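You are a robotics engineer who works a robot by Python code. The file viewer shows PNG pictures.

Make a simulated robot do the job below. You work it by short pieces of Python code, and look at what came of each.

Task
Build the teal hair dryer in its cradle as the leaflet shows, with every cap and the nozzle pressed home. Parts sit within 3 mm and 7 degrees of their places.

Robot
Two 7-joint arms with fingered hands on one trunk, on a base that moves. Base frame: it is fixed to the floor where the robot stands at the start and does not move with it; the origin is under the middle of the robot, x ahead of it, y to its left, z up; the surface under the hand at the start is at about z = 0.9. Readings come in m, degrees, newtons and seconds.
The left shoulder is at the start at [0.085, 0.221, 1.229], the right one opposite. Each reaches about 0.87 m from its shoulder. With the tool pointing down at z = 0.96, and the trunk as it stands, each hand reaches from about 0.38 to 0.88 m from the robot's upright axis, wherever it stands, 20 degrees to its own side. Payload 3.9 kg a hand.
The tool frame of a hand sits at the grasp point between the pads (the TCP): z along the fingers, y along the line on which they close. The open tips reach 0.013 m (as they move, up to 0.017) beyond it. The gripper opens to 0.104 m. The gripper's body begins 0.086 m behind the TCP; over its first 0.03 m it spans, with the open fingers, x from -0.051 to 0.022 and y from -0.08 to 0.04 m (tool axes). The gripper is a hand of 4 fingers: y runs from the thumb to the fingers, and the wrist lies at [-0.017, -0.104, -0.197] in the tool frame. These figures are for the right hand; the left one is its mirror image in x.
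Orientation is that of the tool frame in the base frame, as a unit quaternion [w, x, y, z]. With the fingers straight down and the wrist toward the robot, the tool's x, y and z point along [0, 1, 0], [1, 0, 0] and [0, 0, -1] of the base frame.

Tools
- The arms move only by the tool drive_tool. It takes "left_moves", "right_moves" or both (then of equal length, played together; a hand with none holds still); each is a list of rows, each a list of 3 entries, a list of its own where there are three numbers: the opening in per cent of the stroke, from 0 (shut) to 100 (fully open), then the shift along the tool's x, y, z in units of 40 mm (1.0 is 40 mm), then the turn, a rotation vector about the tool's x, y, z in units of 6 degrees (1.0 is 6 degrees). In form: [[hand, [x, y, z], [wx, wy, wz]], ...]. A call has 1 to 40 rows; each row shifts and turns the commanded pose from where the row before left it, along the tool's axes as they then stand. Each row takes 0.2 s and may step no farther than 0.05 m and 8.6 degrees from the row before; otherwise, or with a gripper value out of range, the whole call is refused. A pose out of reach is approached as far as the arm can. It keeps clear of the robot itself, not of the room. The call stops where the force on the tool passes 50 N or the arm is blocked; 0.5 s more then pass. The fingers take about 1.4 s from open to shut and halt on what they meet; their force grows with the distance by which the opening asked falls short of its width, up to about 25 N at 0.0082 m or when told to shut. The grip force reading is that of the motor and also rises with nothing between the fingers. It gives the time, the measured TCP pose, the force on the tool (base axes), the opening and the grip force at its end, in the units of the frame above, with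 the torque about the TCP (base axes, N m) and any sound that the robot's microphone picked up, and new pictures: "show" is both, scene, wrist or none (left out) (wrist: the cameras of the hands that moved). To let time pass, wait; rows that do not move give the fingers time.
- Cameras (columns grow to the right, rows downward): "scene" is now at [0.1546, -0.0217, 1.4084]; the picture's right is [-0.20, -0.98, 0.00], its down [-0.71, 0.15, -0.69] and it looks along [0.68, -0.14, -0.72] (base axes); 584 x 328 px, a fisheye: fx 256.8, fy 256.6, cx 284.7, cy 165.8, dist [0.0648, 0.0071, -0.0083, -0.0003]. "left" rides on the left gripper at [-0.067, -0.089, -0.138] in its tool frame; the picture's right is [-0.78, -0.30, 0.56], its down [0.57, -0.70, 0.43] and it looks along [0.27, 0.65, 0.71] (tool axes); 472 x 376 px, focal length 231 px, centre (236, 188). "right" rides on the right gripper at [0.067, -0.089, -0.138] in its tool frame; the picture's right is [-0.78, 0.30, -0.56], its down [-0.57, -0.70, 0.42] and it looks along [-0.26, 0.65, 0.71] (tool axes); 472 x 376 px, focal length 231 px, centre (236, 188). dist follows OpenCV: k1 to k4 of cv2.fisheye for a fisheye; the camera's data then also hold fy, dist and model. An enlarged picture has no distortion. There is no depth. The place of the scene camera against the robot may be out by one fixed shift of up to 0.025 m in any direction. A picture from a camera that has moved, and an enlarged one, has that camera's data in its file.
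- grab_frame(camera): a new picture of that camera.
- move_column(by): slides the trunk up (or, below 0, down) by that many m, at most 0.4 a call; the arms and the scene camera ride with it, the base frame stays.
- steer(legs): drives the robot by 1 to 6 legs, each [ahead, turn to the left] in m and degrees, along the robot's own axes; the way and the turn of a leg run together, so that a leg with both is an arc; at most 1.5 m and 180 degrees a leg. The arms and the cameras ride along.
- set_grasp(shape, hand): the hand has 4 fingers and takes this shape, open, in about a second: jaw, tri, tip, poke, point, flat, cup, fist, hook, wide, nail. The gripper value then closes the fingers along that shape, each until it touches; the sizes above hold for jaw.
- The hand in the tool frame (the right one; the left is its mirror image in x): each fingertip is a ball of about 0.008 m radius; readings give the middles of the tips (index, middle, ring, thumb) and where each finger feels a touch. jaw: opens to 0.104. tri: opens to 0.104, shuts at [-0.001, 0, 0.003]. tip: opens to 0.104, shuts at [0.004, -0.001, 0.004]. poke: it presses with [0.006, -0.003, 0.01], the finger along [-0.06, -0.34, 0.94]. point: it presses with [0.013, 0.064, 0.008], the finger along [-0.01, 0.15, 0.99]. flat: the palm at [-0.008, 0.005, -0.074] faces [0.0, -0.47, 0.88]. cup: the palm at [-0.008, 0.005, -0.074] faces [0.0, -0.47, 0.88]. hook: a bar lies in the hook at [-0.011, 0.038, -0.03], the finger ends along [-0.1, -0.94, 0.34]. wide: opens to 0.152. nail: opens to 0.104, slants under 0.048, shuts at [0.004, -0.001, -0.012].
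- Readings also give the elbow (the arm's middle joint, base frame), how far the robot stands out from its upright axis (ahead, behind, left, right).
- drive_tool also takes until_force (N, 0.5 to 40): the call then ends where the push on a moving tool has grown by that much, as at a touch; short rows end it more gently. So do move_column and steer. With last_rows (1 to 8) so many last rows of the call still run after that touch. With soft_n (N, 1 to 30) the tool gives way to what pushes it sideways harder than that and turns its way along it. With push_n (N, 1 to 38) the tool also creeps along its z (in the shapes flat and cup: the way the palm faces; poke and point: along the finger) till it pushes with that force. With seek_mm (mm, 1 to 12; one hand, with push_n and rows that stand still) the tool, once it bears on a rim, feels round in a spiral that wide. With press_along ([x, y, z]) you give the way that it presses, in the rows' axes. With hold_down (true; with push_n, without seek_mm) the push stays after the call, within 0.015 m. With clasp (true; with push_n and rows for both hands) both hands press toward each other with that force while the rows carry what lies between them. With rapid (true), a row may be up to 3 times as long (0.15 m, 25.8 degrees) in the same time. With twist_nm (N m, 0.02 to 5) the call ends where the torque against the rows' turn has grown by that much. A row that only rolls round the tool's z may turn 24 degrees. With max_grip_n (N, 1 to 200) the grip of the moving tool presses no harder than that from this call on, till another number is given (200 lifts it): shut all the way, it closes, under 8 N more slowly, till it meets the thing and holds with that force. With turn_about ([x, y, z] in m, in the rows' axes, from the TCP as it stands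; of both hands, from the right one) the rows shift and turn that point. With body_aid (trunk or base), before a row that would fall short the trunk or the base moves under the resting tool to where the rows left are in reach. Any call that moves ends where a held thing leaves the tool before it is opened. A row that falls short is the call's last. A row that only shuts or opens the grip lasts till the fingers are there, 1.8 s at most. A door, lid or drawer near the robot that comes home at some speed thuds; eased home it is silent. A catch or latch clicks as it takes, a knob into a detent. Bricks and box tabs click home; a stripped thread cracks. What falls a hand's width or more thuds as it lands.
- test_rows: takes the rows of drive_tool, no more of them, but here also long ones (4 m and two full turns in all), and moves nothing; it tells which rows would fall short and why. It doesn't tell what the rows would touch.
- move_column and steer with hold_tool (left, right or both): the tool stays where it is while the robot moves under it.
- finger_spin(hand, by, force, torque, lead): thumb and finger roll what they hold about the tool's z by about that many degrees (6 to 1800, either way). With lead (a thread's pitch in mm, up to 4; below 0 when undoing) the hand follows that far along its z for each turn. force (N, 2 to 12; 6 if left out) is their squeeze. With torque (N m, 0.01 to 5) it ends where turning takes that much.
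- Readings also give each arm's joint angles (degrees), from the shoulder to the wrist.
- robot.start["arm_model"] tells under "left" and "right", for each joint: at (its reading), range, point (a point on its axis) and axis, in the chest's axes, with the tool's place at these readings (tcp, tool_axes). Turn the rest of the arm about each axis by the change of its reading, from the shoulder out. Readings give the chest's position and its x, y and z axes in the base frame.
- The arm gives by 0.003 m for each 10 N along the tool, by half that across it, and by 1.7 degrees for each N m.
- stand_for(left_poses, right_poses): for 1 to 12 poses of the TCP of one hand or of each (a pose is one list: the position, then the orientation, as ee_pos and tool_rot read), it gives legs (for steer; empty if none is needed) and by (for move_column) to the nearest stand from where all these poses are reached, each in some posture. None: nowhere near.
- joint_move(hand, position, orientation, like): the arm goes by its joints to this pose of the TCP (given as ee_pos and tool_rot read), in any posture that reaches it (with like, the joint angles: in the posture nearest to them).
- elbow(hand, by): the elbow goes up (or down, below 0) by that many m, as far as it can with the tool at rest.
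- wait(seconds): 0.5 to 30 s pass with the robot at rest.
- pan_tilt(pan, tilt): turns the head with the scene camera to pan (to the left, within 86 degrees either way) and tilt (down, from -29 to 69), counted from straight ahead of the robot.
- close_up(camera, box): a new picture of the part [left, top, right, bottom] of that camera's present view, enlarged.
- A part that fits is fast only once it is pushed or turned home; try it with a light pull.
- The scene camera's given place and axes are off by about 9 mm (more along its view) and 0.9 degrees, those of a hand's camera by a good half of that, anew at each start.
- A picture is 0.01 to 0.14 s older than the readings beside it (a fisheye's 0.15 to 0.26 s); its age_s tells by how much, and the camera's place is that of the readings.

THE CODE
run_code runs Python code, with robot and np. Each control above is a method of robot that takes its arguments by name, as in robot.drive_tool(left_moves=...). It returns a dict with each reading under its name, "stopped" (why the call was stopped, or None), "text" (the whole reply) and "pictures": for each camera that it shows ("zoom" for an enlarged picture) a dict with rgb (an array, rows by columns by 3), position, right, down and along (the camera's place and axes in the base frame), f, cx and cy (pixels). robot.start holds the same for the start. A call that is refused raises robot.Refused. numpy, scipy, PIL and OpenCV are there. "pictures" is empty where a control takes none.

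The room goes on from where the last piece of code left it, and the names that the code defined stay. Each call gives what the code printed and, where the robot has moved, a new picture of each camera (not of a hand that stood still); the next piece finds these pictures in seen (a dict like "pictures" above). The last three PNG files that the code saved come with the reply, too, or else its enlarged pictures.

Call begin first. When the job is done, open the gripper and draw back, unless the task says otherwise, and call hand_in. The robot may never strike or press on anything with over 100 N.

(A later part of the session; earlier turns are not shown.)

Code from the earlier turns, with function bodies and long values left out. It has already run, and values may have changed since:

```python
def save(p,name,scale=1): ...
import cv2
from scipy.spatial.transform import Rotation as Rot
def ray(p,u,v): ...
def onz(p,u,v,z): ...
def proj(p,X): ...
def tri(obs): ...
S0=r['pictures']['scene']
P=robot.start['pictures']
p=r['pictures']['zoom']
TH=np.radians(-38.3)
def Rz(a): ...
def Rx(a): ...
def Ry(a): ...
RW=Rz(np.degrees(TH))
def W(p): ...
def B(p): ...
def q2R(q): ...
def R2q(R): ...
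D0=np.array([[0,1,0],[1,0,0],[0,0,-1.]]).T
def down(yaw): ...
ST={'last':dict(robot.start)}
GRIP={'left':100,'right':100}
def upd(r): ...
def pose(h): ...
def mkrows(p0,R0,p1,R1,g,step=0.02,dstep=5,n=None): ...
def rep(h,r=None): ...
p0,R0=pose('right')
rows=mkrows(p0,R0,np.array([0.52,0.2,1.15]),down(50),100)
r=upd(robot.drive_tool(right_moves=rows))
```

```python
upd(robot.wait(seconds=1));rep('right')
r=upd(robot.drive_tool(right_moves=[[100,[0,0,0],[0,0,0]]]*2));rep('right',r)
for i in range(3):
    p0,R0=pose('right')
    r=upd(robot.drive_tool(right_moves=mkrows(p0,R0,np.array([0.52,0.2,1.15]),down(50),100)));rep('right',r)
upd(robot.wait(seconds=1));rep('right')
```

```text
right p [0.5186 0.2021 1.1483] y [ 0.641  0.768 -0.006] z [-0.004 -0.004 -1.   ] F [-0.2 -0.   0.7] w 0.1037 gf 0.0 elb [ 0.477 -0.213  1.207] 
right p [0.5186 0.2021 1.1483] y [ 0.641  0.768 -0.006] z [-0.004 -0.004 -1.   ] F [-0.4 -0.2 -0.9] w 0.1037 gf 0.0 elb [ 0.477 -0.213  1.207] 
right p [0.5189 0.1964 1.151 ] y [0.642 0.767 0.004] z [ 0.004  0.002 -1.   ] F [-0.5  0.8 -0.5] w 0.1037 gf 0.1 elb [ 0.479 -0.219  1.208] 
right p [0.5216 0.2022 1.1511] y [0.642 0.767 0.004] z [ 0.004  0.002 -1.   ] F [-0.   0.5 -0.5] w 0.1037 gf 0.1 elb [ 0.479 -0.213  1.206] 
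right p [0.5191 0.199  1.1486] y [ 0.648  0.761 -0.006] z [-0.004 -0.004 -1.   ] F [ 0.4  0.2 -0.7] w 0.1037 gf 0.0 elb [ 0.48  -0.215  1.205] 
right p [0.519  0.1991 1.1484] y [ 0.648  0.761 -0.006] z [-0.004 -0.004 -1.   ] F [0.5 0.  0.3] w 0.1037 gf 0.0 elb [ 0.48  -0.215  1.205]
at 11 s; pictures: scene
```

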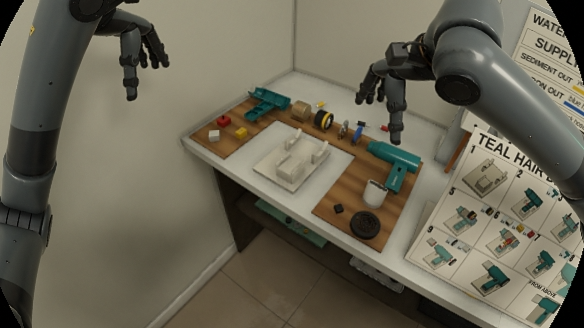

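```python
def rel(h,d,g=None,rot=(0,0,0),n=1,**kw):
    p0,R0=pose(h)
    g=GRIP[h] if g is None else g
    rows=mkrows(p0,R0,p0+np.array(d,float),Rot.from_rotvec(np.radians(rot)).as_matrix()@R0,g,n=n)
    return upd(robot.drive_tool(**{h+'_moves':rows},**kw))
pa,Ra=pose('right');c=np.zeros(3)
for d in [(0,0.0005,0)]*6+[(0,-0.0005,0)]*6+[(0,0,-0.001)]*4+[(0.001,0,0)]*4:
    r=rel('right',d);c+=d;p,R=pose('right')
    print((c*1000).round(1),((p-pa)*1000).round(1),np.degrees(Rot.from_matrix(R@Ra.T).as_rotvec()).round(2),r['right_joint angles'],r['clock'])
```

```text
[0.  0.5 0. ] [-0.8 -0.4  0. ] [0. 0. 0.] [50.8, 71.4, -29.6, 131.7, 67.2, -86.9, 53.5] 11.2
[0. 1. 0.] [-0.8 -0.5 -0.1] [0. 0. 0.] [50.8, 71.4, -29.6, 131.7, 67.2, -86.9, 53.5] 11.5
[0.  1.5 0. ] [-0.3 -1.   1.6] [0. 0. 0.] [50.9, 71.4, -29.6, 131.6, 67.3, -87.0, 53.5] 11.9
[0. 2. 0.] [-0.8  1.8  0.9] [0. 0. 0.] [51.1, 71.2, -29.8, 131.6, 67.2, -87.1, 53.6] 12.3
[0.  2.5 0. ] [1.3 0.3 0.4] [0. 0. 0.] [51.2, 71.1, -29.9, 131.3, 67.1, -87.1, 53.5] 12.8
[0. 3. 0.] [-0.4  2.9  0.9] [0. 0. 0.] [51.4, 70.9, -30.1, 131.3, 66.9, -87.1, 53.6] 13.4
[0.  2.5 0. ] [1.2 1.7 2.6] [0. 0. 0.] [51.4, 71.0, -30.0, 131.2, 67.1, -87.1, 53.4] 13.8
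[0. 2. 0.] [1.  0.7 1.6] [0. 0. 0.] [51.3, 71.1, -29.9, 131.4, 67.2, -87.1, 53.5] 14.2
[0.  1.5 0. ] [1.4 0.6 1.1] [0. 0. 0.] [51.1, 71.2, -29.7, 131.4, 67.2, -87.0, 53.4] 14.7
[0. 1. 0.] [1.4 0.5 1.1] [0. 0. 0.] [51.1, 71.2, -29.7, 131.4, 67.2, -87.0, 53.4] 15.0
[0.  0.5 0. ] [ 0.9 -1.   0.7] [0. 0. 0.] [50.8, 71.5, -29.5, 131.5, 67.3, -86.9, 53.3] 15.5
[0. 0. 0.] [ 1.4 -1.2  0. ] [0. 0. 0.] [50.7, 71.5, -29.5, 131.5, 67.2, -86.8, 53.3] 16.0
[ 0.  0. -1.] [ 0.  -1.6 -0.1] [0. 0. 0.] [50.5, 71.6, -29.4, 131.7, 67.2, -86.8, 53.4] 16.7
[ 0.  0. -2.] [-0.3 -1.2 -2. ] [0. 0. 0.] [50.4, 71.6, -29.6, 131.7, 67.0, -86.6, 53.4] 17.2
[ 0.  0. -3.] [ 0.6  0.1 -2.6] [0. 0. 0.] [50.3, 71.5, -29.7, 131.8, 66.8, -86.5, 53.5] 17.8
[ 0.  0. -4.] [-0.6 -1.2 -4.1] [0. 0. 0.] [50.1, 71.6, -29.6, 132.0, 66.8, -86.5, 53.6] 18.3
[ 1.  0. -4.] [ 0.9 -1.2 -3.7] [0. 0. 0.] [50.1, 71.6, -29.6, 131.8, 66.8, -86.4, 53.3] 18.8
[ 2.  0. -4.] [ 1.2 -2.5 -3.4] [0. 0. 0.] [50.2, 71.6, -29.5, 131.7, 66.9, -86.5, 53.3] 19.2
[ 3.  0. -4.] [ 3.2 -2.4 -3.3] [0. 0. 0.] [50.0, 71.7, -29.4, 131.6, 67.0, -86.3, 53.1] 19.9
[ 4.  0. -4.] [ 4.6 -1.1 -3.9] [0. 0. 0.] [50.0, 71.7, -29.4, 131.4, 66.9, -86.2, 52.9] 20.4
at 20 s; pictures: scene, right
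```

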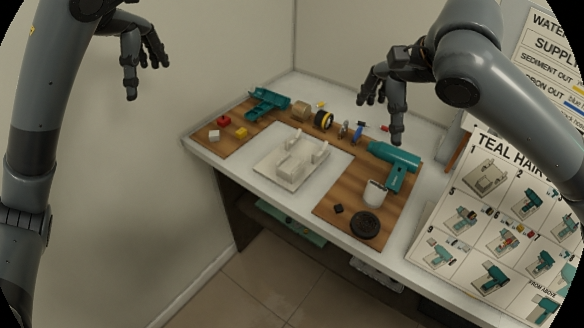

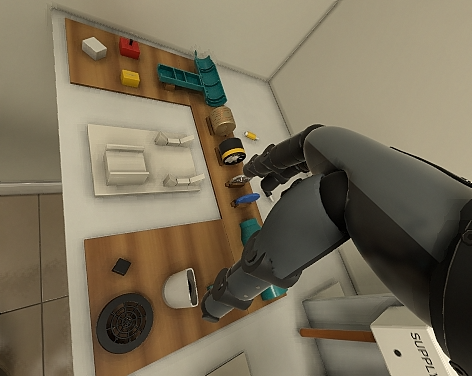

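```python
def zoom(cam,box): return robot.close_up(camera=cam,box=[int(round(b)) for b in box])['pictures']['zoom']
box=[90,120,190,200]
def gray(p): return cv2.cvtColor(p['rgb'],cv2.COLOR_RGB2GRAY).astype(np.float32)
z0=zoom('right',box);g0=gray(z0);print(z0['f'],z0['cx'],z0['cy'])
pa,Ra=pose('right');c=np.zeros(3);win=cv2.createHanningWindow(g0.shape[::-1],cv2.CV_32F)
X0=onz(z0,236,188,0.92);print(W(X0),np.linalg.norm(X0-z0['position']))
for d in [(0,0.0005,0)]*5+[(0,-0.0005,0)]*5+[(0.001,0,0)]*3+[(-0.001,0,0)]*3:
    r=rel('right',d);c+=d;p,R=pose('right')
    z=zoom('right',box);s,_=cv2.phaseCorrelate(g0.copy(),gray(z),win)
    X=onz(z0,236+s[0],188+s[1],0.92)
    print((c*1000).round(1),((p-pa)*1000).round(1),(W(X0-X)*1000).round(2),(W(z['position']-z0['position'])*1000).round(1))
```

```text
1086.4 687.2 319.6
[0.5365 0.3938 0.92  ] 0.44143752448677187
[0.  0.5 0. ] [-0.4 -0.3 -1.3] [-0.08 -0.78 -0.  ] [-0.5 -1.   0.4]
[0. 1. 0.] [-0.2 -0.3  0.2] [-0.3   0.69 -0.  ] [-2.   0.9  0.4]
[0.  1.5 0. ] [ 0.9  1.2 -0.4] [ 0.3   1.32 -0.  ] [-0.9  0.3 -1.2]
[0. 2. 0.] [ 1.   1.3 -0.3] [0.41 1.61 0.  ] [-0.9  0.3 -1.1]
[0.  2.5 0. ] [ 1.   1.3 -0.3] [0.5  1.58 0.  ] [-0.9  0.3 -1.1]
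[0. 2. 0.] [ 1.   1.2 -0.4] [0.46 1.37 0.  ] [-0.8  0.2 -1.2]
[0.  1.5 0. ] [0.2 2.1 1. ] [1.02 1.86 0.  ] [0.2 2.5 0.3]
[0. 1. 0.] [-1.   0.8  1.1] [ 1.04  0.74 -0.  ] [-1.4 -0.1  0. ]
[0.  0.5 0. ] [-1.5  0.9  0.8] [0.4  0.49 0.  ] [-1.8  0.1 -0.3]
[0. 0. 0.] [-1.5 -0.   0.4] [-0.1  -0.24 -0.  ] [-0.2 -0.1 -0.7]
[1. 0. 0.] [ 1.   0.2 -0.4] [ 1.02 -0.36 -0.  ] [-1.8  0.1  1.2]
[2. 0. 0.] [ 1.   0.  -0.4] [ 1.14 -0.43 -0.  ] [-1.9 -0.1  1.2]
[3. 0. 0.] [2.  0.4 0. ] [1.93 0.   0.  ] [ 2.2 -0.3  0.2]
[2. 0. 0.] [0.7 0.7 1.9] [ 1.14  0.9  -0.  ] [-1.   0.9  2.3]
[1. 0. 0.] [-0.   0.2  1.6] [ 0.82  0.15 -0.  ] [-0.5 -0.   0.6]
[0. 0. 0.] [-0.9 -1.7  0.9] [ 0.33 -0.39 -0.  ] [-0.7 -0.8  1.5]
at 28 s; pictures: scene, 080_zoom.png, 082_zoom.png, 084_zoom.png
```

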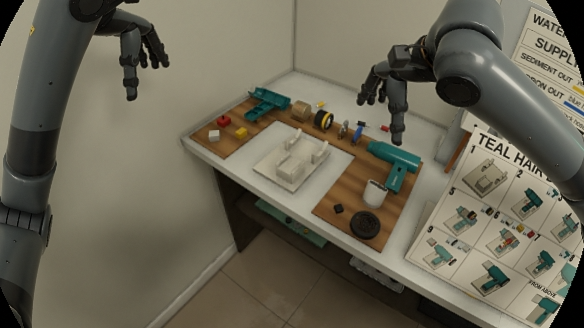

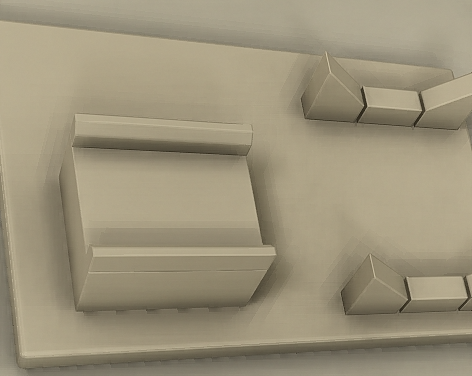

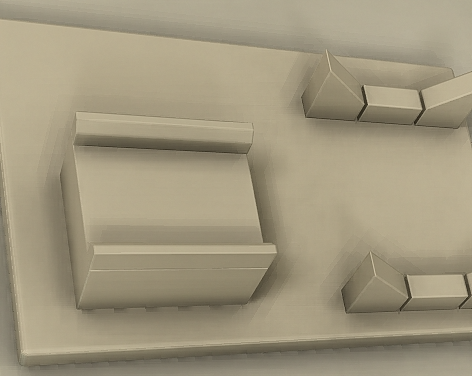

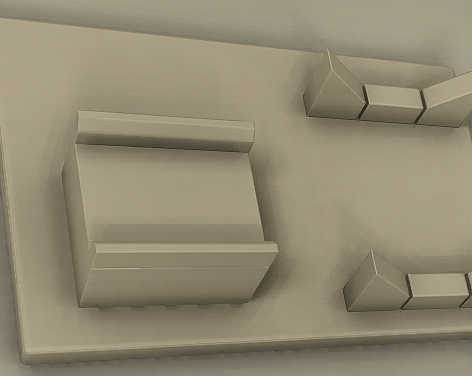

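```python
from scipy.optimize import least_squares
AM=robot.start['arm_model']
def fk(h,q):
    m=AM[h];R=np.eye(3);t=np.zeros(3);pts=[]
    for i in range(7):
        a=np.array(m['axis'][i]);a/=np.linalg.norm(a);p=np.array(m['point'][i])
        pts.append(R@p+t)
        Ri=Rot.from_rotvec(a*np.radians(q[i]-m['at'][i])).as_matrix()
        t=R@(p-Ri@p)+t;R=R@Ri
    return R@np.array(m['tcp'])+t,R@np.array(m['tool_axes']).T,np.array(pts)
s=ST['last']
p,R,pts=fk('right',s['right_joint angles']);print(p+s['chest position'],s['right_ee_pos'],np.degrees(Rot.from_matrix(R.T@q2R(s['right_tool_rot'])).magnitude()))
def ik(h,p,R,stand,q0=None,reg=0.002):
    # stand=(u,v,heading in table frame,chest z); p,R in table frame
    Rc=Rz(stand[2]);pc=np.array([stand[0],stand[1],stand[3]])
    pl=Rc.T@(np.array(p)-pc);Rl=Rc.T@R
    rg=np.array(AM[h]['range']);q0=np.array(AM[h]['at'] if q0 is None else q0,float);q0=np.clip(q0,rg[:,0]+1.1,rg[:,1]-1.1)
    def f(q):
        a,b,_=fk(h,q);return np.r_[(a-pl)*10,Rot.from_matrix(b.T@Rl).as_rotvec()*2,reg*np.radians(q-q0)]
    so=least_squares(f,q0,bounds=(rg[:,0]+1,rg[:,1]-1),max_nfev=60)
    a,b,pts=fk(h,so.x)
    return so.x,np.linalg.norm(a-pl),np.degrees(Rot.from_matrix(b.T@Rl).magnitude()),pts@Rc.T+pc
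tg={'lower':([0.68,0.62,0.93],down(90)),'red':([0.52,0.67,0.92],down(90)),'white':([0.46,0.64,0.92],down(45)),'heater':([0.73,0.49,0.94],down(0)),'crad0':([0.6,0.39,0.95],down(0)),'crad90':([0.48,0.37,0.95],down(90)),'upper':([0.66,0.13,0.92],down(90)),'upperhi':([0.66,0.13,1.05],down(90)),'cap':([0.47,0.135,0.92],down(90)),'caphi':([0.47,0.135,1.0],down(90))}
for stand in [(0,0,38.3,1.22),(0.03,0.17,38,1.22),(0.03,0.2,25,1.22),(0.0,0.25,25,1.22),(0.05,0.15,38,1.15)]:
    print(stand)
    for k,(p,R) in tg.items():
        q,e,a,pts=ik('right',p,R,stand);print('  ',k,q.round(0),round(e,3),round(a,1),pts[3].round(2))
```

```text
[ 0.5322 -0.1693  1.1452] [0.5318, -0.1699, 1.1454] 0.09506169077819647
(0, 0, 38.3, 1.22)
   lower [ 82.   5. -74.  21.  91. -27. -21.] 0.101 20.5 [0.38 0.11 1.18]
   red [ 85.  -6. -84.  21.  90. -26.  -5.] 0.077 15.7 [0.33 0.14 1.18]
   white [  91.  -15. -119.   21.   89.  -36.   67.] 0.038 8.4 [0.29 0.16 1.18]
   heater [  88.    5. -122.   21.   89.  -48.   88.] 0.048 11.7 [0.38 0.12 1.19]
   crad0 [ 80.  29. -85.  72.  51. -82. 104.] 0.0 0.0 [0.46 0.03 1.2 ]
   crad90 [ 52.  40. -52. 100.  59. -62.  11.] 0.0 0.0 [ 0.47 -0.08  1.1 ]
   upper [ 30.  66. -29.  96.  89. -60. -30.] 0.0 0.0 [ 0.45 -0.24  1.13]
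   upperhi [ 37.  72. -22. 100.  96. -72. -24.] 0.0 0.0 [ 0.46 -0.24  1.17]
   cap [ 13.  79. -32. 136.  67. -47.   4.] 0.0 0.0 [ 0.41 -0.31  1.16]
   caphi [ 13.  83. -17. 140.  80. -55.   4.] 0.0 0.0 [ 0.42 -0.31  1.18]
(0.03, 0.17, 38, 1.22)
   lower [ 79.  12. -56.  21.  91. -52. -38.] 0.009 2.6 [0.44 0.26 1.19]
   red [ 70.  17. -64.  59.  69. -50.   1.] 0.0 0.0 [0.45 0.22 1.14]
   white [ 67.  19. -74.  82.  34. -72.  75.] 0.0 0.0 [0.46 0.21 1.13]
   heater [ 65.  33. -64.  66.  36. -80.  86.] 0.0 0.0 [0.49 0.15 1.14]
   crad0 [ 46.  51. -57. 113.  30. -99.  99.] 0.0 0.0 [0.5  0.02 1.11]
   crad90 [ 27.  68. -40. 133.  61. -58.  12.] 0.0 0.0 [ 0.47 -0.09  1.13]
   upper [ -1.  99. -16. 106. 125. -45. -55.] 0.0 0.0 [ 0.42 -0.17  1.26]
   upperhi [ 40. 116. -48. 110. 142. -53. -56.] 0.0 0.0 [ 0.4  -0.16  1.34]
   cap [  6. 132. -36. 143. 163. -12. -77.] 0.0 0.0 [ 0.37 -0.13  1.4 ]
   caphi [ 29. 140. -46. 143. 163. -31. -68.] 0.011 3.4 [ 0.32 -0.15  1.42]
(0.03, 0.2, 25, 1.22)
   lower [ 82.   1. -59.  21.  91. -47. -39.] 0.026 7.0 [0.41 0.24 1.19]
   red [ 78.  -3. -63.  41.  76. -50. -12.] 0.0 0.0 [0.39 0.25 1.16]
   white [ 72.   6. -78.  74.  36. -67.  71.] 0.0 0.0 [0.42 0.2  1.13]
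   heater [ 82.  20. -88.  54.  55. -68.  88.] 0.0 0.0 [0.46 0.17 1.19]
   crad0 [ 59.  41. -68. 107.  33. -94.  99.] 0.0 0.0 [0.48 0.02 1.13]
   crad90 [ 39.  54. -48. 127.  63. -62.   5.] 0.0 0.0 [ 0.44 -0.08  1.1 ]
   upper [ 22.  74. -25. 101. 103. -63. -48.] 0.0 0.0 [ 0.39 -0.17  1.15]
   upperhi [ 30.  83. -19. 104. 112. -72. -41.] 0.0 0.0 [ 0.39 -0.18  1.21]
   cap [ 12. 113. -35. 143. 110. -24. -36.] 0.0 0.0 [ 0.33 -0.21  1.32]
   caphi [ 16. 129. -24. 143. 147. -29. -54.] 0.0 0.0 [ 0.29 -0.18  1.4 ]
(0.0, 0.25, 25, 1.22)
   lower [ 81.   5. -55.  21.  91. -52. -45.] 0.02 5.5 [0.39 0.27 1.19]
   red [ 70.   8. -59.  57.  69. -54. -10.] 0.0 0.0 [0.4  0.24 1.13]
   white [ 65.  15. -73.  85.  32. -70.  67.] 0.0 0.0 [0.41 0.2  1.11]
   heater [ 72.  25. -72.  58.  41. -71.  80.] 0.0 0.0 [0.44 0.18 1.16]
   crad0 [ 56.  50. -66. 110.  34. -90.  95.] 0.0 0.0 [0.44 0.03 1.14]
   crad90 [ 33.  62. -41. 128.  71. -61.  -3.] 0.0 0.0 [ 0.39 -0.07  1.11]
   upper [ 21.  72. -19.  91. 104. -70. -57.] 0.0 0.0 [ 0.36 -0.12  1.14]
   upperhi [ 28.  80. -13.  94. 112. -80. -49.] 0.0 0.0 [ 0.36 -0.13  1.19]
   cap [ 31. 116. -56. 135. 131. -30. -59.] 0.0 0.0 [ 0.28 -0.16  1.33]
   caphi [ 52. 125. -64. 139. 139. -40. -58.] 0.0 0.0 [ 0.24 -0.16  1.36]
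(0.05, 0.15, 38, 1.15)
   lower [ 86.  12. -56.  21.  91. -57. -33.] 0.005 1.6 [0.45 0.25 1.15]
   red [ 77.  17. -63.  61.  72. -55.   5.] 0.0 0.0 [0.47 0.22 1.11]
   white [ 76.  18. -72.  82.  41. -77.  75.] 0.0 0.0 [0.47 0.21 1.1 ]
   heater [ 78.  37. -74.  71.  49. -83.  91.] 0.0 0.0 [0.53 0.14 1.14]
   crad0 [  58.   52.  -58.  116.   40. -106.  103.] 0.0 0.0 [0.54 0.03 1.09]
   crad90 [ 36.  66. -36. 136.  67. -66.  18.] 0.0 0.0 [ 0.51 -0.08  1.07]
   upper [ 29. 113. -43. 115. 137. -43. -54.] 0.0 0.0 [ 0.43 -0.18  1.26]
   upperhi [ -8.  87.  28. 112. 114. -78. -31.] 0.0 0.0 [ 0.43 -0.2   1.15]
   cap [ 19. 137. -35. 143. 163. -27. -64.] 0.019 5.8 [ 0.36 -0.16  1.35]
   caphi [-65.  84.  73. 143. 124. -61. -26.] 0.019 6.6 [ 0.34 -0.26  1.2 ]
at 28 s; pictures: none, as the robot has not moved
```

```python
r=upd(robot.pan_tilt(pan=-10,tilt=68));p=r['pictures']['scene'];save(p,'a.png',2);SD=p
r=upd(robot.pan_tilt(pan=-50,tilt=45));p=r['pictures']['scene'];save(p,'b.png',2)
```

```text
at 31 s; pictures: scene, a.png, b.png
```

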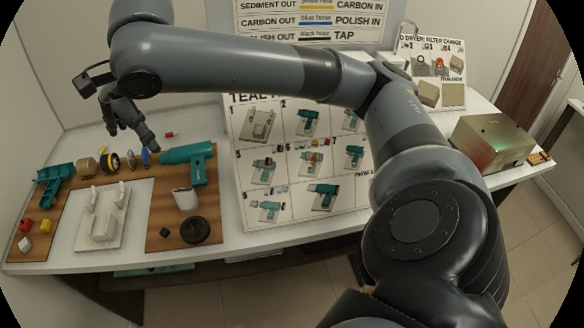

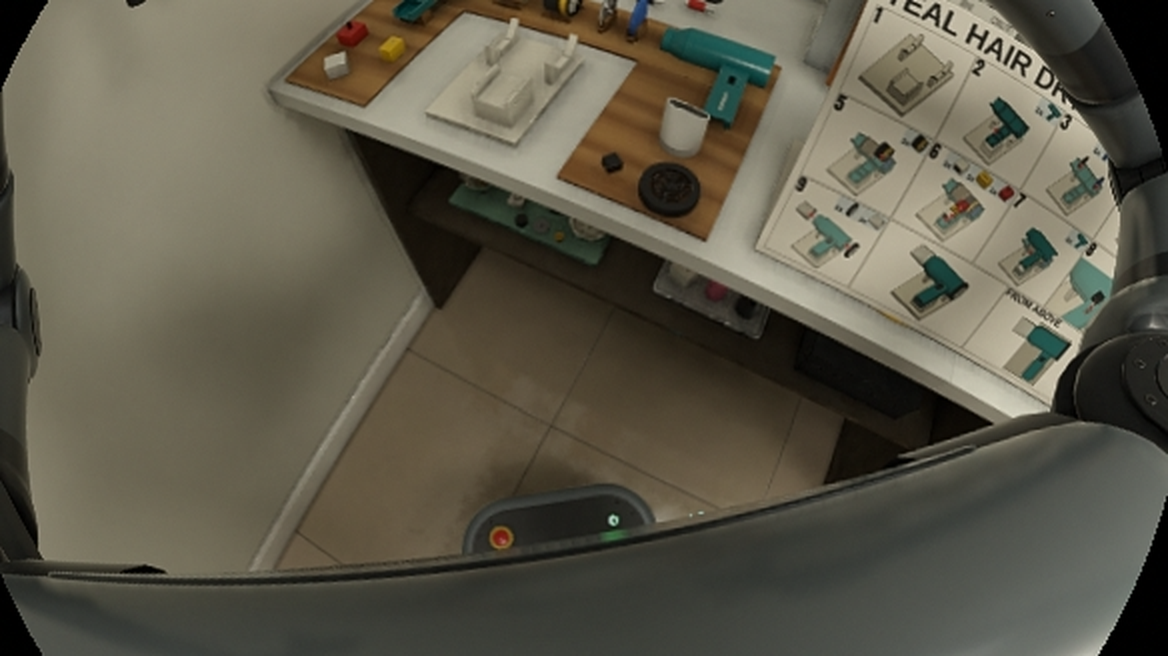

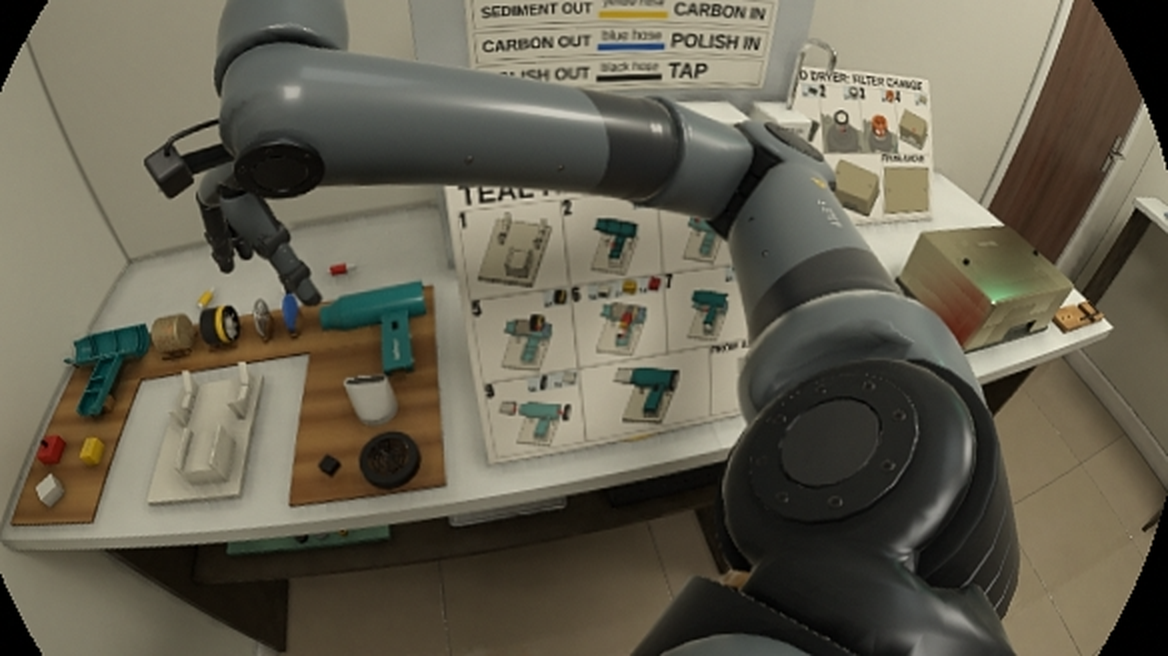

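```python
X,e=tri([(S0,951/2,260/2),(P['right'],259,313)]);print('leaf TL',W(X),e)
print('leaf BL',W(onz(S0,812/2,518/2,0.9)))
X,e=tri([(S0,952/2,188/2),(P['right'],345,243)]);print(W(X),e)
for uv in [(432,296),(252,570),(412,340)]: print('skirting',W(onz(SD,uv[0]/2,uv[1]/2,0.0)))
print('base',W(onz(SD,605/2,484/2,0.25)),W(onz(SD,490/2,500/2,0.25)))
CMD={}
def sync(h):
    CMD[h]=pose(h)
def drive(h,rows,**kw):
    r=upd(robot.drive_tool(**{h+'_moves':rows},**kw));return r
def go(h,p=None,R=None,g=None,step=0.02,dstep=5,n=None,quiet=False,hold=0,test=True,**kw):
    p0,R0=CMD[h]
    p=p0.copy() if p is None else np.array(p,float);R=R0 if R is None else R
    if g is not None: GRIP[h]=g
    rows=mkrows(p0,R0,p,R,GRIP[h],step,dstep,n)+[[float(GRIP[h]),[0,0,0],[0,0,0]]]*hold
    if test and len(rows)<=40 and (np.linalg.norm(p-p0)>0.02 or np.degrees(Rot.from_matrix(R0.T@R).magnitude())>5):
        t=robot.test_rows(**{h+'_moves':rows})['text']
        if not t.startswith('every row is in reach'): raise RuntimeError(t)
    for i in range(0,len(rows),40):
        r=drive(h,rows[i:i+40],**kw)
        if r['stopped']: break
    pm,Rm=pose(h)
    if r['stopped'] or np.linalg.norm(pm-p)>0.006 or 'short' in r['text']:
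        print('!! resync',r['stopped'],(pm-p).round(4));print([l for l in r['text'].split('\n') if ':' not in l or 'short' in l or 'sound' in l]);CMD[h]=(pm,R if np.degrees(Rot.from_matrix(R.T@Rm).magnitude())<1 else Rm)
    else: CMD[h]=(p,R)
    for l in r['text'].split('\n'):
        if any(w in l for w in ('sound','click','thud','heard','crack')): print('>>',l)
    if not quiet: rep(h,r)
    return r
def mv(h,d,**kw): return go(h,CMD[h][0]+np.array(d,float),**kw)
# estimate the commanded pose from several readings
def resync(h,n=6):
    ps=[];Rs=[];c=np.zeros(3)
    for i in range(n):
        d=np.array([0,0,0.004 if i%2==0 else -0.004]);rel(h,d);c+=d;p,R=pose(h);ps.append(p-c);Rs.append(R)
    CMD[h]=(np.mean(ps,0)+c,Rot.from_matrix(Rs).mean().as_matrix());print(CMD[h],np.std(ps,0),np.degrees((Rot.from_matrix(Rs)*Rot.from_matrix(CMD[h][1]).inv()).as_rotvec()).round(2))
resync('right');sync('left')
```

```text
leaf TL [0.6356 0.0242 1.1438] [0.008707329033973818, 0.008707329033973737]
leaf BL [0.4507 0.0162 0.9   ]
[0.8633 0.0243 1.1325] [0.0007062165453692198, 0.0007062165453691208]
skirting [0.4966 0.7525 0.    ]
skirting [-0.4705  0.7716  0.    ]
skirting [0.3485 0.7248 0.    ]
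base [0.2274 0.0456 0.25  ] [0.0776 0.2461 0.25  ]
(array([0.5234, 0.1975, 1.1457]), array([[-0.7614,  0.6483, -0.0041],
       [ 0.6483,  0.7613, -0.0039],
       [ 0.0006, -0.0056, -1.    ]])) [0.0006 0.0006 0.0007] [[0. 0. 0.]
 [0. 0. 0.]
 [0. 0. 0.]
 [0. 0. 0.]
 [0. 0. 0.]
 [0. 0. 0.]]
at 34 s; pictures: scene
```

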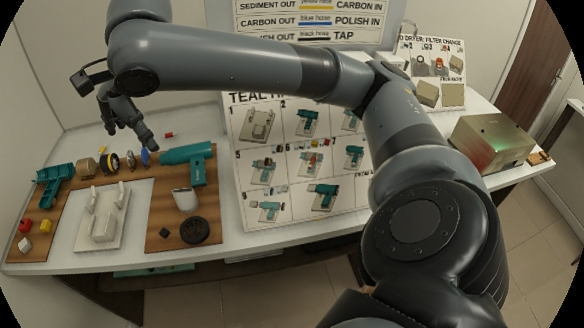

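```python
def resync(h,n=6):
    ps=[];Rs=[];c=np.zeros(3);Rc=np.eye(3)
    for i in range(n):
        sg=1 if i%2==0 else -1
        d=np.array([0,0,0.004*sg]);rel(h,d,rot=(0,0,2*sg));c+=d;Rc=Rz(2*sg)@Rc;p,R=pose(h);ps.append(p-c);Rs.append(Rc.T@R)
    CMD[h]=(np.mean(ps,0)+c,Rc@Rot.from_matrix(Rs).mean().as_matrix());print(CMD[h][0],np.std(ps,0),np.degrees((Rot.from_matrix(Rs)*Rot.from_matrix(CMD[h][1]).inv()).as_rotvec()).std(0).round(2))
resync('right',8)
go('right',[0.52,0.22,1.26],down(50))
upd(robot.elbow(hand='right',by=0.12));rep('right')
r=upd(robot.pan_tilt(pan=-55,tilt=42));p=r['pictures']['scene'];save(p,'b.png',2)
```

```text
[0.5235 0.1983 1.1455] [0.0006 0.0006 0.0008] [0.2  0.08 0.1 ]
right p [0.5184 0.219  1.2617] y [0.644 0.765 0.003] z [ 0.     0.004 -1.   ] F [ 0.4 -0.2  0.2] w 0.1037 gf 0.0 elb [ 0.493 -0.157  1.254] 
right p [0.5186 0.2195 1.2617] y [0.639 0.77  0.   ] z [-0.002  0.002 -1.   ] F [-0.6  0.4  0.4] w 0.1035 gf 0.1 elb [ 0.446 -0.214  1.375]
at 43 s; pictures: scene, right, b.png
```

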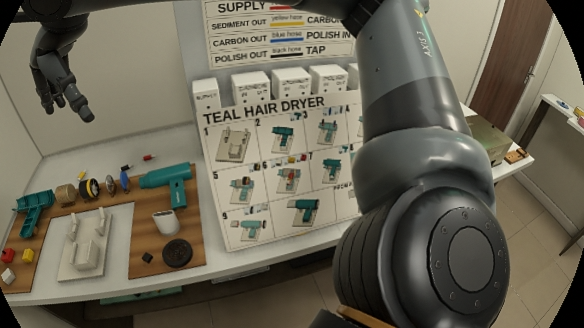

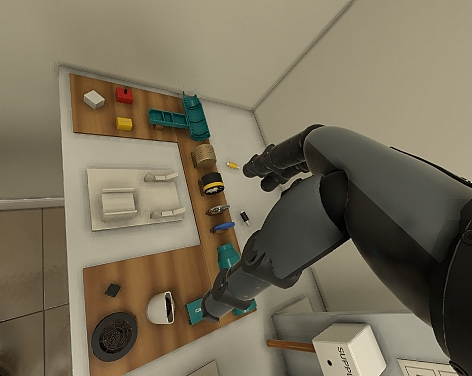

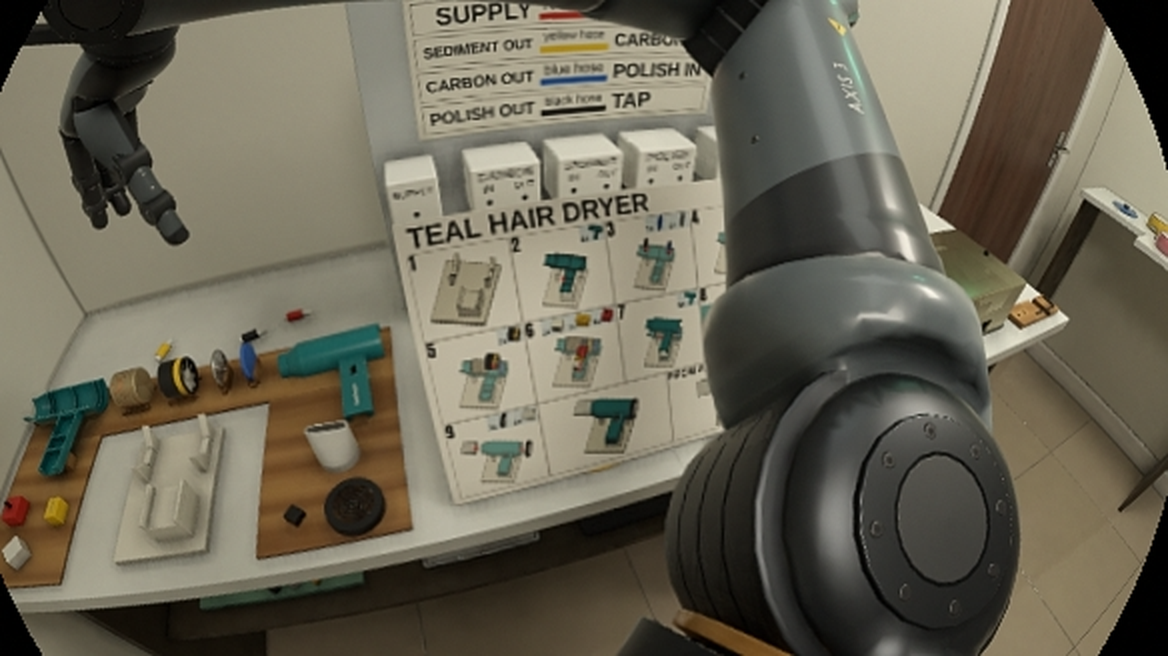

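```python
upd(robot.elbow(hand='right',by=-0.1));rep('right')
CAM={'right':(np.array([0.067,-0.089,-0.138]),np.array([[-0.78,0.30,-0.56],[-0.57,-0.70,0.42],[-0.26,0.65,0.71]]).T)}
def Wc(p):
    q=dict(p);q['position']=W(p['position'])
    for k in('right','down','along'): q[k]=W(p[k])
    return q
def predcam(h,p,R):
    c,A=CAM[h];M=R@A
    return dict(position=p+R@c,right=M[:,0],down=M[:,1],along=M[:,2],f=231.2,cx=236,cy=188)
leaf=np.array([[0.45,0.016,0.9],[0.636,0.024,1.144],[0.45,-0.43,0.9],[0.636,-0.43,1.144]])
for p,R in [([0.47,-0.1,1.22],Ry(-20)@down(-15)),([0.45,-0.2,1.2],Ry(-20)@down(0)),([0.45,-0.25,1.15],Ry(-20)@down(-10))]:
    print(proj(predcam('right',np.array(p),R),leaf).round(0).tolist())
    q,e,a,pts=ik('right',p,R,(0,0,38.3,1.222),ST['last']['right_joint angles']);print(q.round(0),e,a,pts[3])
```

```text
right p [0.5184 0.2191 1.262 ] y [0.639 0.77  0.002] z [-0.002  0.004 -1.   ] F [-0.7  0.5  0.8] w 0.1035 gf 0.0 elb [ 0.488 -0.174  1.276] 
[[-3.0, 383.0], [105.0, 135.0], [288.0, 386.0], [341.0, 238.0]]
[ 54. 146. -18. 143. 112. -89.  89.] 0.0641546175254478 20.395041039852384 [ 0.2212 -0.3401  1.4187]
[[-92.0, 281.0], [88.0, 69.0], [231.0, 412.0], [326.0, 246.0]]
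[ 133.  146.  -85.  143.   92. -114.   52.] 0.08831758201478938 24.718687171380704 [ 0.2702 -0.3946  1.2259]
[[-202.0, 288.0], [-6.0, -12.0], [239.0, 369.0], [318.0, 191.0]]
[ 121.  146.  -93.  143.   80. -112.   63.] 0.10662044562487831 31.722690470470923 [ 0.2551 -0.3992  1.2446]
at 45 s; pictures: scene
```

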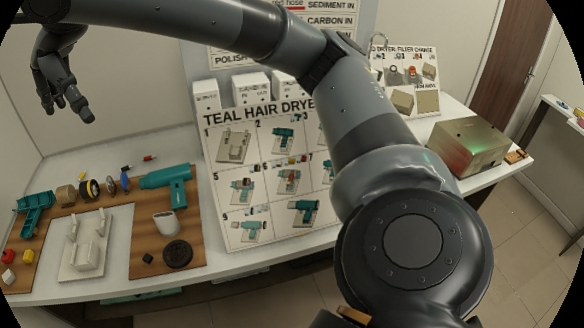

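```python
r=upd(robot.pan_tilt(pan=-38,tilt=48));SC=Wc(r['pictures']['scene'])
def zoomat(cam,pic,X,half):
    c=proj(pic,X)[0]
    return Wc(zoom(cam,[c[0]-half,c[1]-half,c[0]+half,c[1]+half]))
def leafpt(a,b): # a: 0 left..1 right ; b: 0 bottom..1 top
    return leaf[0]+(leaf[1]-leaf[0])*b+np.array([0,-0.43*a,0])
for i,(a,b) in enumerate([(0.37,0.45),(0.2,0.15),(0.72,0.25)]):
    z=zoomat('scene',SC,leafpt(a,b),[30,45,45][i]);print(z['f']);save(z,f'z{i}.png',1.6)
```

```text
2178.6
1570.0
1261.2
at 46 s; pictures: scene, z0.png, z1.png, z2.png
```

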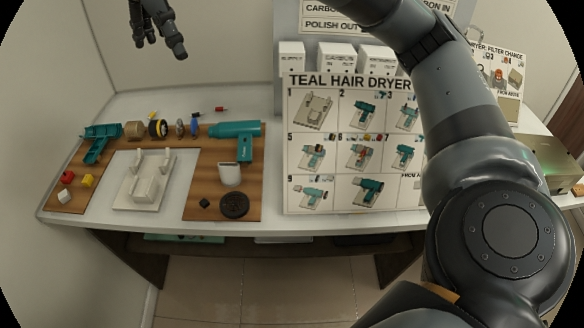

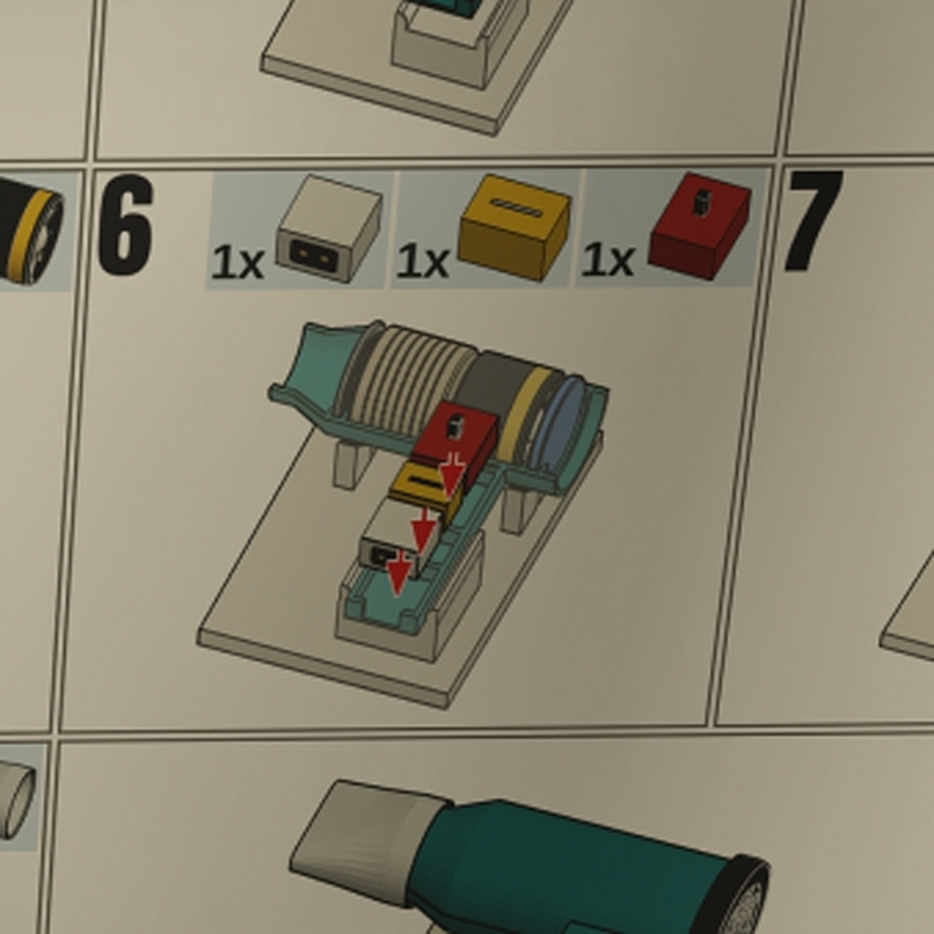

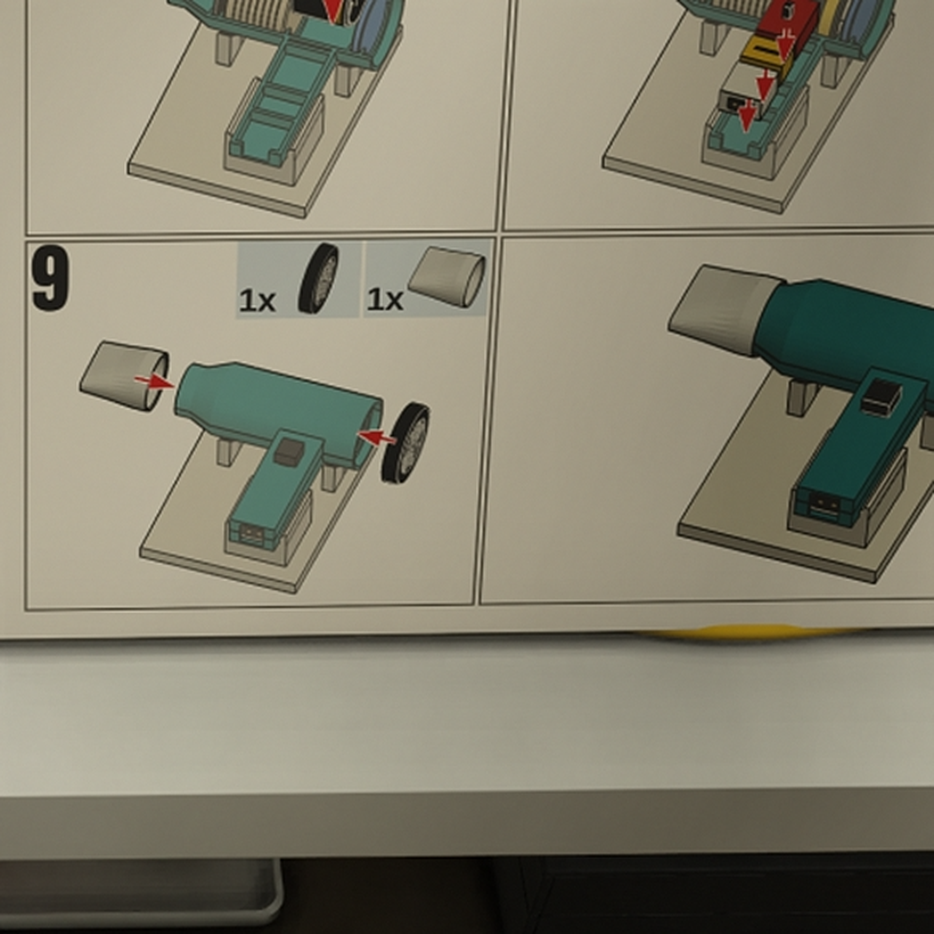

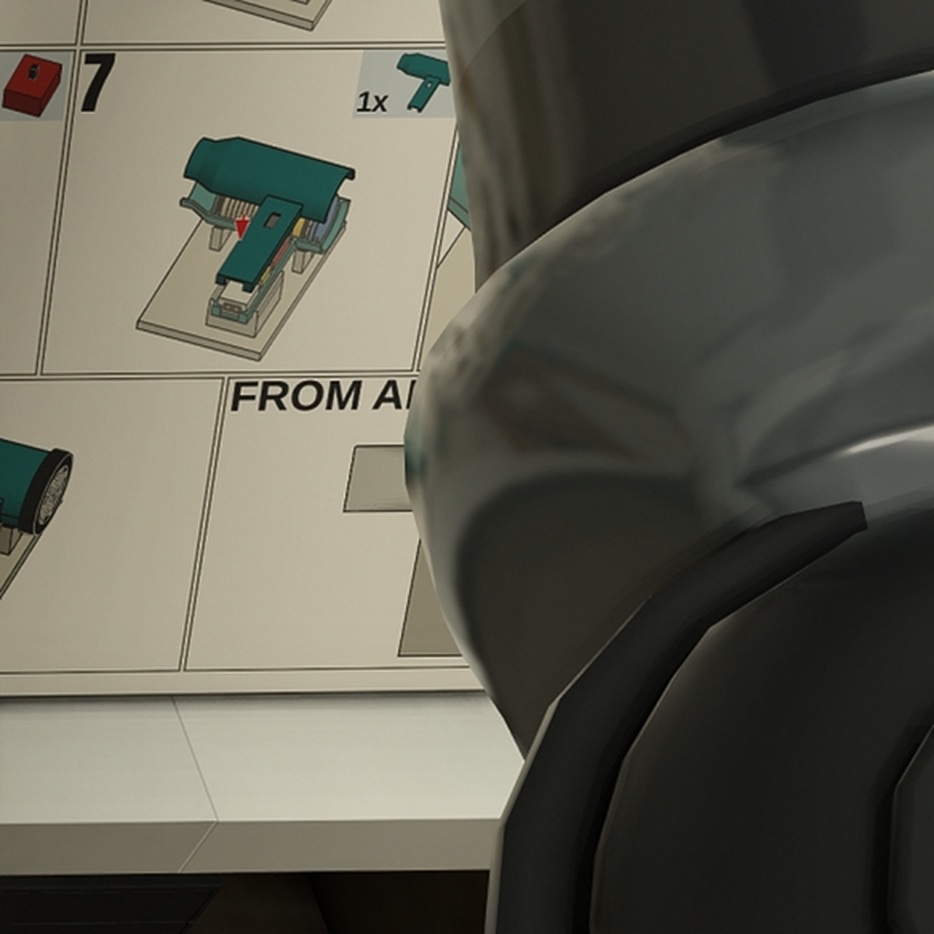

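```python
tg['disc']=([0.73,0.27,0.95],down(90));tg['discC']=([0.6,0.32,0.97],down(90));tg['lowerhi']=([0.68,0.62,1.0],down(90));tg['motor']=([0.73,0.39,0.94],down(0))
for k in ['upper','upperhi','cap','caphi']: tg.pop(k,None)
for stand in [(0.06,0.27,25,1.22),(0.08,0.28,20,1.22),(0.08,0.28,20,1.27)]:
    print(stand)
    for k,(p,R) in tg.items():
        q,e,a,pts=ik('right',p,R,stand);print('  ',k,q.round(0),round(e,3),round(a,1),pts[3].round(2))
for q in [[10,10,0,100,0,0,0],[0,12,0,130,0,-60,0],[-10,10,0,120,0,-60,40],[5,10,0,20,0,0,0],[30,15,0,135,30,-90,40],[20,15,-20,130,30,-90,40]]:
    p,R,pts=fk('left',q);print(q,'tcp',(p+[0,0,1.222]).round(2),'z',R[:,2].round(2),'y',R[:,1].round(2),'elbow',(pts[3]+[0,0,1.222]).round(2),'wrist',(pts[6]+[0,0,1.222]).round(2))
```

```text
(0.06, 0.27, 25, 1.22)
   lower [ 72.  16. -56.  48.  83. -57. -28.] 0.0 0.0 [0.48 0.24 1.16]
   red [ 63.  15. -61.  78.  59. -57.   4.] 0.0 0.0 [0.47 0.22 1.1 ]
   white [ 61.  16. -74.  96.  27. -78.  73.] 0.0 0.0 [0.47 0.21 1.09]
   heater [ 70.  36. -76.  82.  42. -78.  92.] 0.0 0.0 [0.51 0.14 1.17]
   crad0 [  43.   48.  -58.  122.   25. -100.   94.] 0.0 0.0 [0.48 0.03 1.09]
   crad90 [ 27.  68. -41. 140.  65. -58.   4.] 0.0 0.0 [ 0.43 -0.08  1.12]
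   disc [ 40.  66. -35.  91.  99. -66. -43.] 0.0 0.0 [ 0.47 -0.05  1.15]
   discC [ 26.  67. -26. 122.  85. -65. -19.] 0.0 0.0 [ 0.43 -0.08  1.13]
   lowerhi [ 76.  20. -54.  54.  84. -62. -23.] 0.0 0.0 [0.49 0.23 1.18]
   motor [ 55.  50. -63.  99.  35. -81.  87.] 0.0 0.0 [0.5  0.05 1.14]
(0.08, 0.28, 20, 1.22)
   lower [ 73.  11. -57.  49.  81. -57. -27.] 0.0 0.0 [0.49 0.23 1.15]
   red [ 64.  10. -64.  78.  58. -57.   5.] 0.0 0.0 [0.47 0.22 1.1 ]
   white [ 67.  12. -80.  96.  30. -76.  77.] 0.0 0.0 [0.48 0.21 1.11]
   heater [ 77.  33. -85.  83.  46. -75.  96.] 0.0 0.0 [0.52 0.14 1.19]
   crad0 [  46.   43.  -61.  122.   24. -101.   94.] 0.0 0.0 [0.48 0.03 1.09]
   crad90 [ 31.  63. -46. 141.  63. -61.   5.] 0.0 0.0 [ 0.43 -0.08  1.11]
   disc [ 41.  59. -34.  93.  95. -69. -42.] 0.0 0.0 [ 0.47 -0.05  1.13]
   discC [ 30.  63. -31. 123.  83. -66. -18.] 0.0 0.0 [ 0.43 -0.08  1.12]
   lowerhi [ 77.  14. -54.  55.  81. -63. -22.] 0.0 0.0 [0.5  0.22 1.18]
   motor [ 64.  49. -74. 100.  39. -78.  92.] 0.0 0.0 [0.51 0.04 1.17]
(0.08, 0.28, 20, 1.27)
   lower [ 71.   5. -57.  40.  82. -53. -34.] 0.0 0.0 [0.47 0.25 1.19]
   red [ 61.   7. -66.  73.  56. -52.   2.] 0.0 0.0 [0.46 0.22 1.14]
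   white [ 59.   9. -81.  91.  22. -73.  75.] 0.0 0.0 [0.46 0.21 1.12]
   heater [ 79.  30. -95.  79.  48. -68. 102.] 0.0 0.0 [0.52 0.15 1.24]
   crad0 [ 41.  41. -64. 117.  17. -96.  94.] 0.0 0.0 [0.46 0.03 1.11]
   crad90 [ 27.  61. -51. 137.  56. -56.   2.] 0.0 0.0 [ 0.42 -0.08  1.14]
   disc [ 38.  55. -35.  89.  91. -67. -45.] 0.0 0.0 [ 0.46 -0.04  1.16]
   discC [ 28.  62. -36. 121.  79. -61. -21.] 0.0 0.0 [ 0.43 -0.08  1.16]
   lowerhi [ 74.  12. -56.  51.  81. -59. -25.] 0.0 0.0 [0.49 0.23 1.21]
   motor [ 60.  46. -76.  96.  33. -75.  93.] 0.0 0.0 [0.51 0.05 1.19]
[10, 10, 0, 100, 0, 0, 0] tcp [0.7  0.28 1.08] z [ 0.96  0.03 -0.29] y [ 0.29 -0.17  0.94] elbow [0.15 0.27 0.95] wrist [0.54 0.3  1.06]
[0, 12, 0, 130, 0, -60, 0] tcp [0.57 0.31 1.04] z [ 0.54  0.17 -0.82] y [ 0.84 -0.11  0.53] elbow [0.1  0.28 0.94] wrist [0.43 0.31 1.13]
[-10, 10, 0, 120, 0, -60, 40] tcp [0.53 0.32 0.88] z [ 0.33 -0.22 -0.92] y [0.84 0.51 0.18] elbow [0.05 0.27 0.94] wrist [0.42 0.33 1.  ]
[5, 10, 0, 20, 0, 0, 0] tcp [0.3  0.41 0.42] z [-0.21  0.17 -0.96] y [ 0.98  0.03 -0.21] elbow [0.13 0.27 0.94] wrist [0.27 0.4  0.59]
[30, 15, 0, 135, 30, -90, 40] tcp [0.56 0.12 1.22] z [ 0.35 -0.56 -0.75] y [0.91 0.02 0.41] elbow [0.25 0.28 1.  ] wrist [0.44 0.22 1.29]
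[20, 15, -20, 130, 30, -90, 40] tcp [0.51 0.03 1.05] z [-0.04 -0.46 -0.89] y [ 0.97 -0.24  0.08] elbow [0.2  0.28 0.97] wrist [0.45 0.13 1.17]
at 46 s; pictures: none, as the robot has not moved
```

```python
def stand():
    s=ST['last'];c=W(s['chest position']);ax=W(s['chest axes'][0]);return (c[0],c[1],np.degrees(np.arctan2(ax[1],ax[0])),c[2])
def fkW(h,q,st=None):
    st=stand() if st is None else st
    p,R,pts=fk(h,q);Rc=Rz(st[2]);pc=np.array([st[0],st[1],st[3]])
    return Rc@p+pc,Rc@R,pts@Rc.T+pc
qa=np.array(ST['last']['left_joint angles']);qm=np.array([5,22,-5,105,30,-70,30.]);qb=np.array([-12,8,0,35,0,-10,0.])
for a,b in [(qa,qm),(qm,qb)]:
    for t in np.linspace(0,1,5):
        p,R,pts=fkW('left',a+(b-a)*t);print(t,p.round(2),pts[3].round(2),pts[6].round(2))
p,R,pts=fkW('left',qb,(0.06,0.27,25,1.222));print(p,pts.round(2),fk('left',qb)[0])
```

```text
0.0 [0.29 0.53 1.21] [-0.02  0.5   1.13] [0.22 0.5  1.37]
0.25 [0.32 0.55 1.13] [-0.03  0.47  1.08] [0.24 0.54 1.28]
0.5 [0.33 0.56 1.03] [-0.05  0.43  1.03] [0.25 0.56 1.18]
0.75 [0.32 0.56 0.94] [-0.08  0.39  0.99] [0.23 0.57 1.08]
1.0 [0.29 0.55 0.84] [-0.1   0.34  0.96] [0.2  0.56 0.98]
0.0 [0.29 0.55 0.84] [-0.1   0.34  0.96] [0.2  0.56 0.98]
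0.25 [0.23 0.58 0.7 ] [-0.11  0.31  0.95] [0.15 0.58 0.85]
0.5 [0.12 0.57 0.57] [-0.12  0.28  0.94] [0.07 0.56 0.73]
0.75 [0.   0.51 0.47] [-0.13  0.26  0.94] [-0.02  0.49  0.64]
1.0 [-0.12  0.4   0.4 ] [-0.14  0.23  0.94] [-0.12  0.4   0.57]
[0.0373 0.6892 0.4016] [[ 0.06  0.44  1.22]
 [ 0.03  0.5   1.22]
 [ 0.    0.5   1.14]
 [-0.02  0.52  0.94]
 [-0.01  0.54  0.83]
 [ 0.03  0.67  0.62]
 [ 0.04  0.68  0.57]] [ 0.1566  0.3895 -0.8204]
at 46 s; pictures: none, as the robot has not moved
```

```python
for qb in [[-35,2,-10,45,0,0,0],[-30,2,-20,45,0,-10,0],[-25,0,-15,35,0,-10,0]]:
    p,R,pts=fkW('left',qb,(0.06,0.27,25,1.222));print(qb,p,pts[3].round(2),pts[6].round(2),fk('left',qb)[0],fk('left',qb)[2][3],R[:,2],R[:,1])
def jm(h,q):
    p,R,pts=fkW(h,q)
    r=upd(robot.joint_move(hand=h,position=B(p).tolist(),orientation=R2q(RW@R),like=[float(x) for x in q]));sync(h);rep(h,r);print(r[h+'_joint angles']);return r
upd(robot.pan_tilt(pan=35,tilt=50))
r=jm('left',[30,30,-5,112,40,-95,35])
```

```text
[-35, 2, -10, 45, 0, 0, 0] [-0.0741  0.4865  0.4053] [-0.1   0.43  0.97] [-0.08  0.5   0.57] [-0.03    0.2529 -0.8167] [-0.0773  0.217  -0.2537] [-0.3843 -0.1983 -0.9017] [ 0.818   0.3796 -0.4322]
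[-30, 2, -20, 45, 0, -10, 0] [-0.0194  0.4474  0.3982] [-0.08  0.44  0.96] [-0.01  0.48  0.56] [ 0.003   0.1943 -0.8238] [-0.0544  0.2153 -0.2647] [-0.4656 -0.2133 -0.8589] [ 0.8467  0.1749 -0.5024]
[-25, 0, -15, 35, 0, -10, 0] [-0.0454  0.4525  0.3852] [-0.05  0.45  0.95] [-0.03  0.49  0.55] [-0.0184  0.21   -0.8368] [-0.0286  0.2108 -0.2744] [-0.5298 -0.2446 -0.8121] [ 0.7873  0.2143 -0.5782]
left p [0.3515 0.5392 1.0587] y [ 0.791  0.61  -0.047] z [ 0.151 -0.269 -0.951] F [0.3 1.  0.8] w 0.1035 gf 0.2 elb [-0.081  0.479  1.086] 
[31.9, 50.7, -16.4, 113.6, 54.7, -81.8, 46.5]
at 49 s; pictures: scene, left
```

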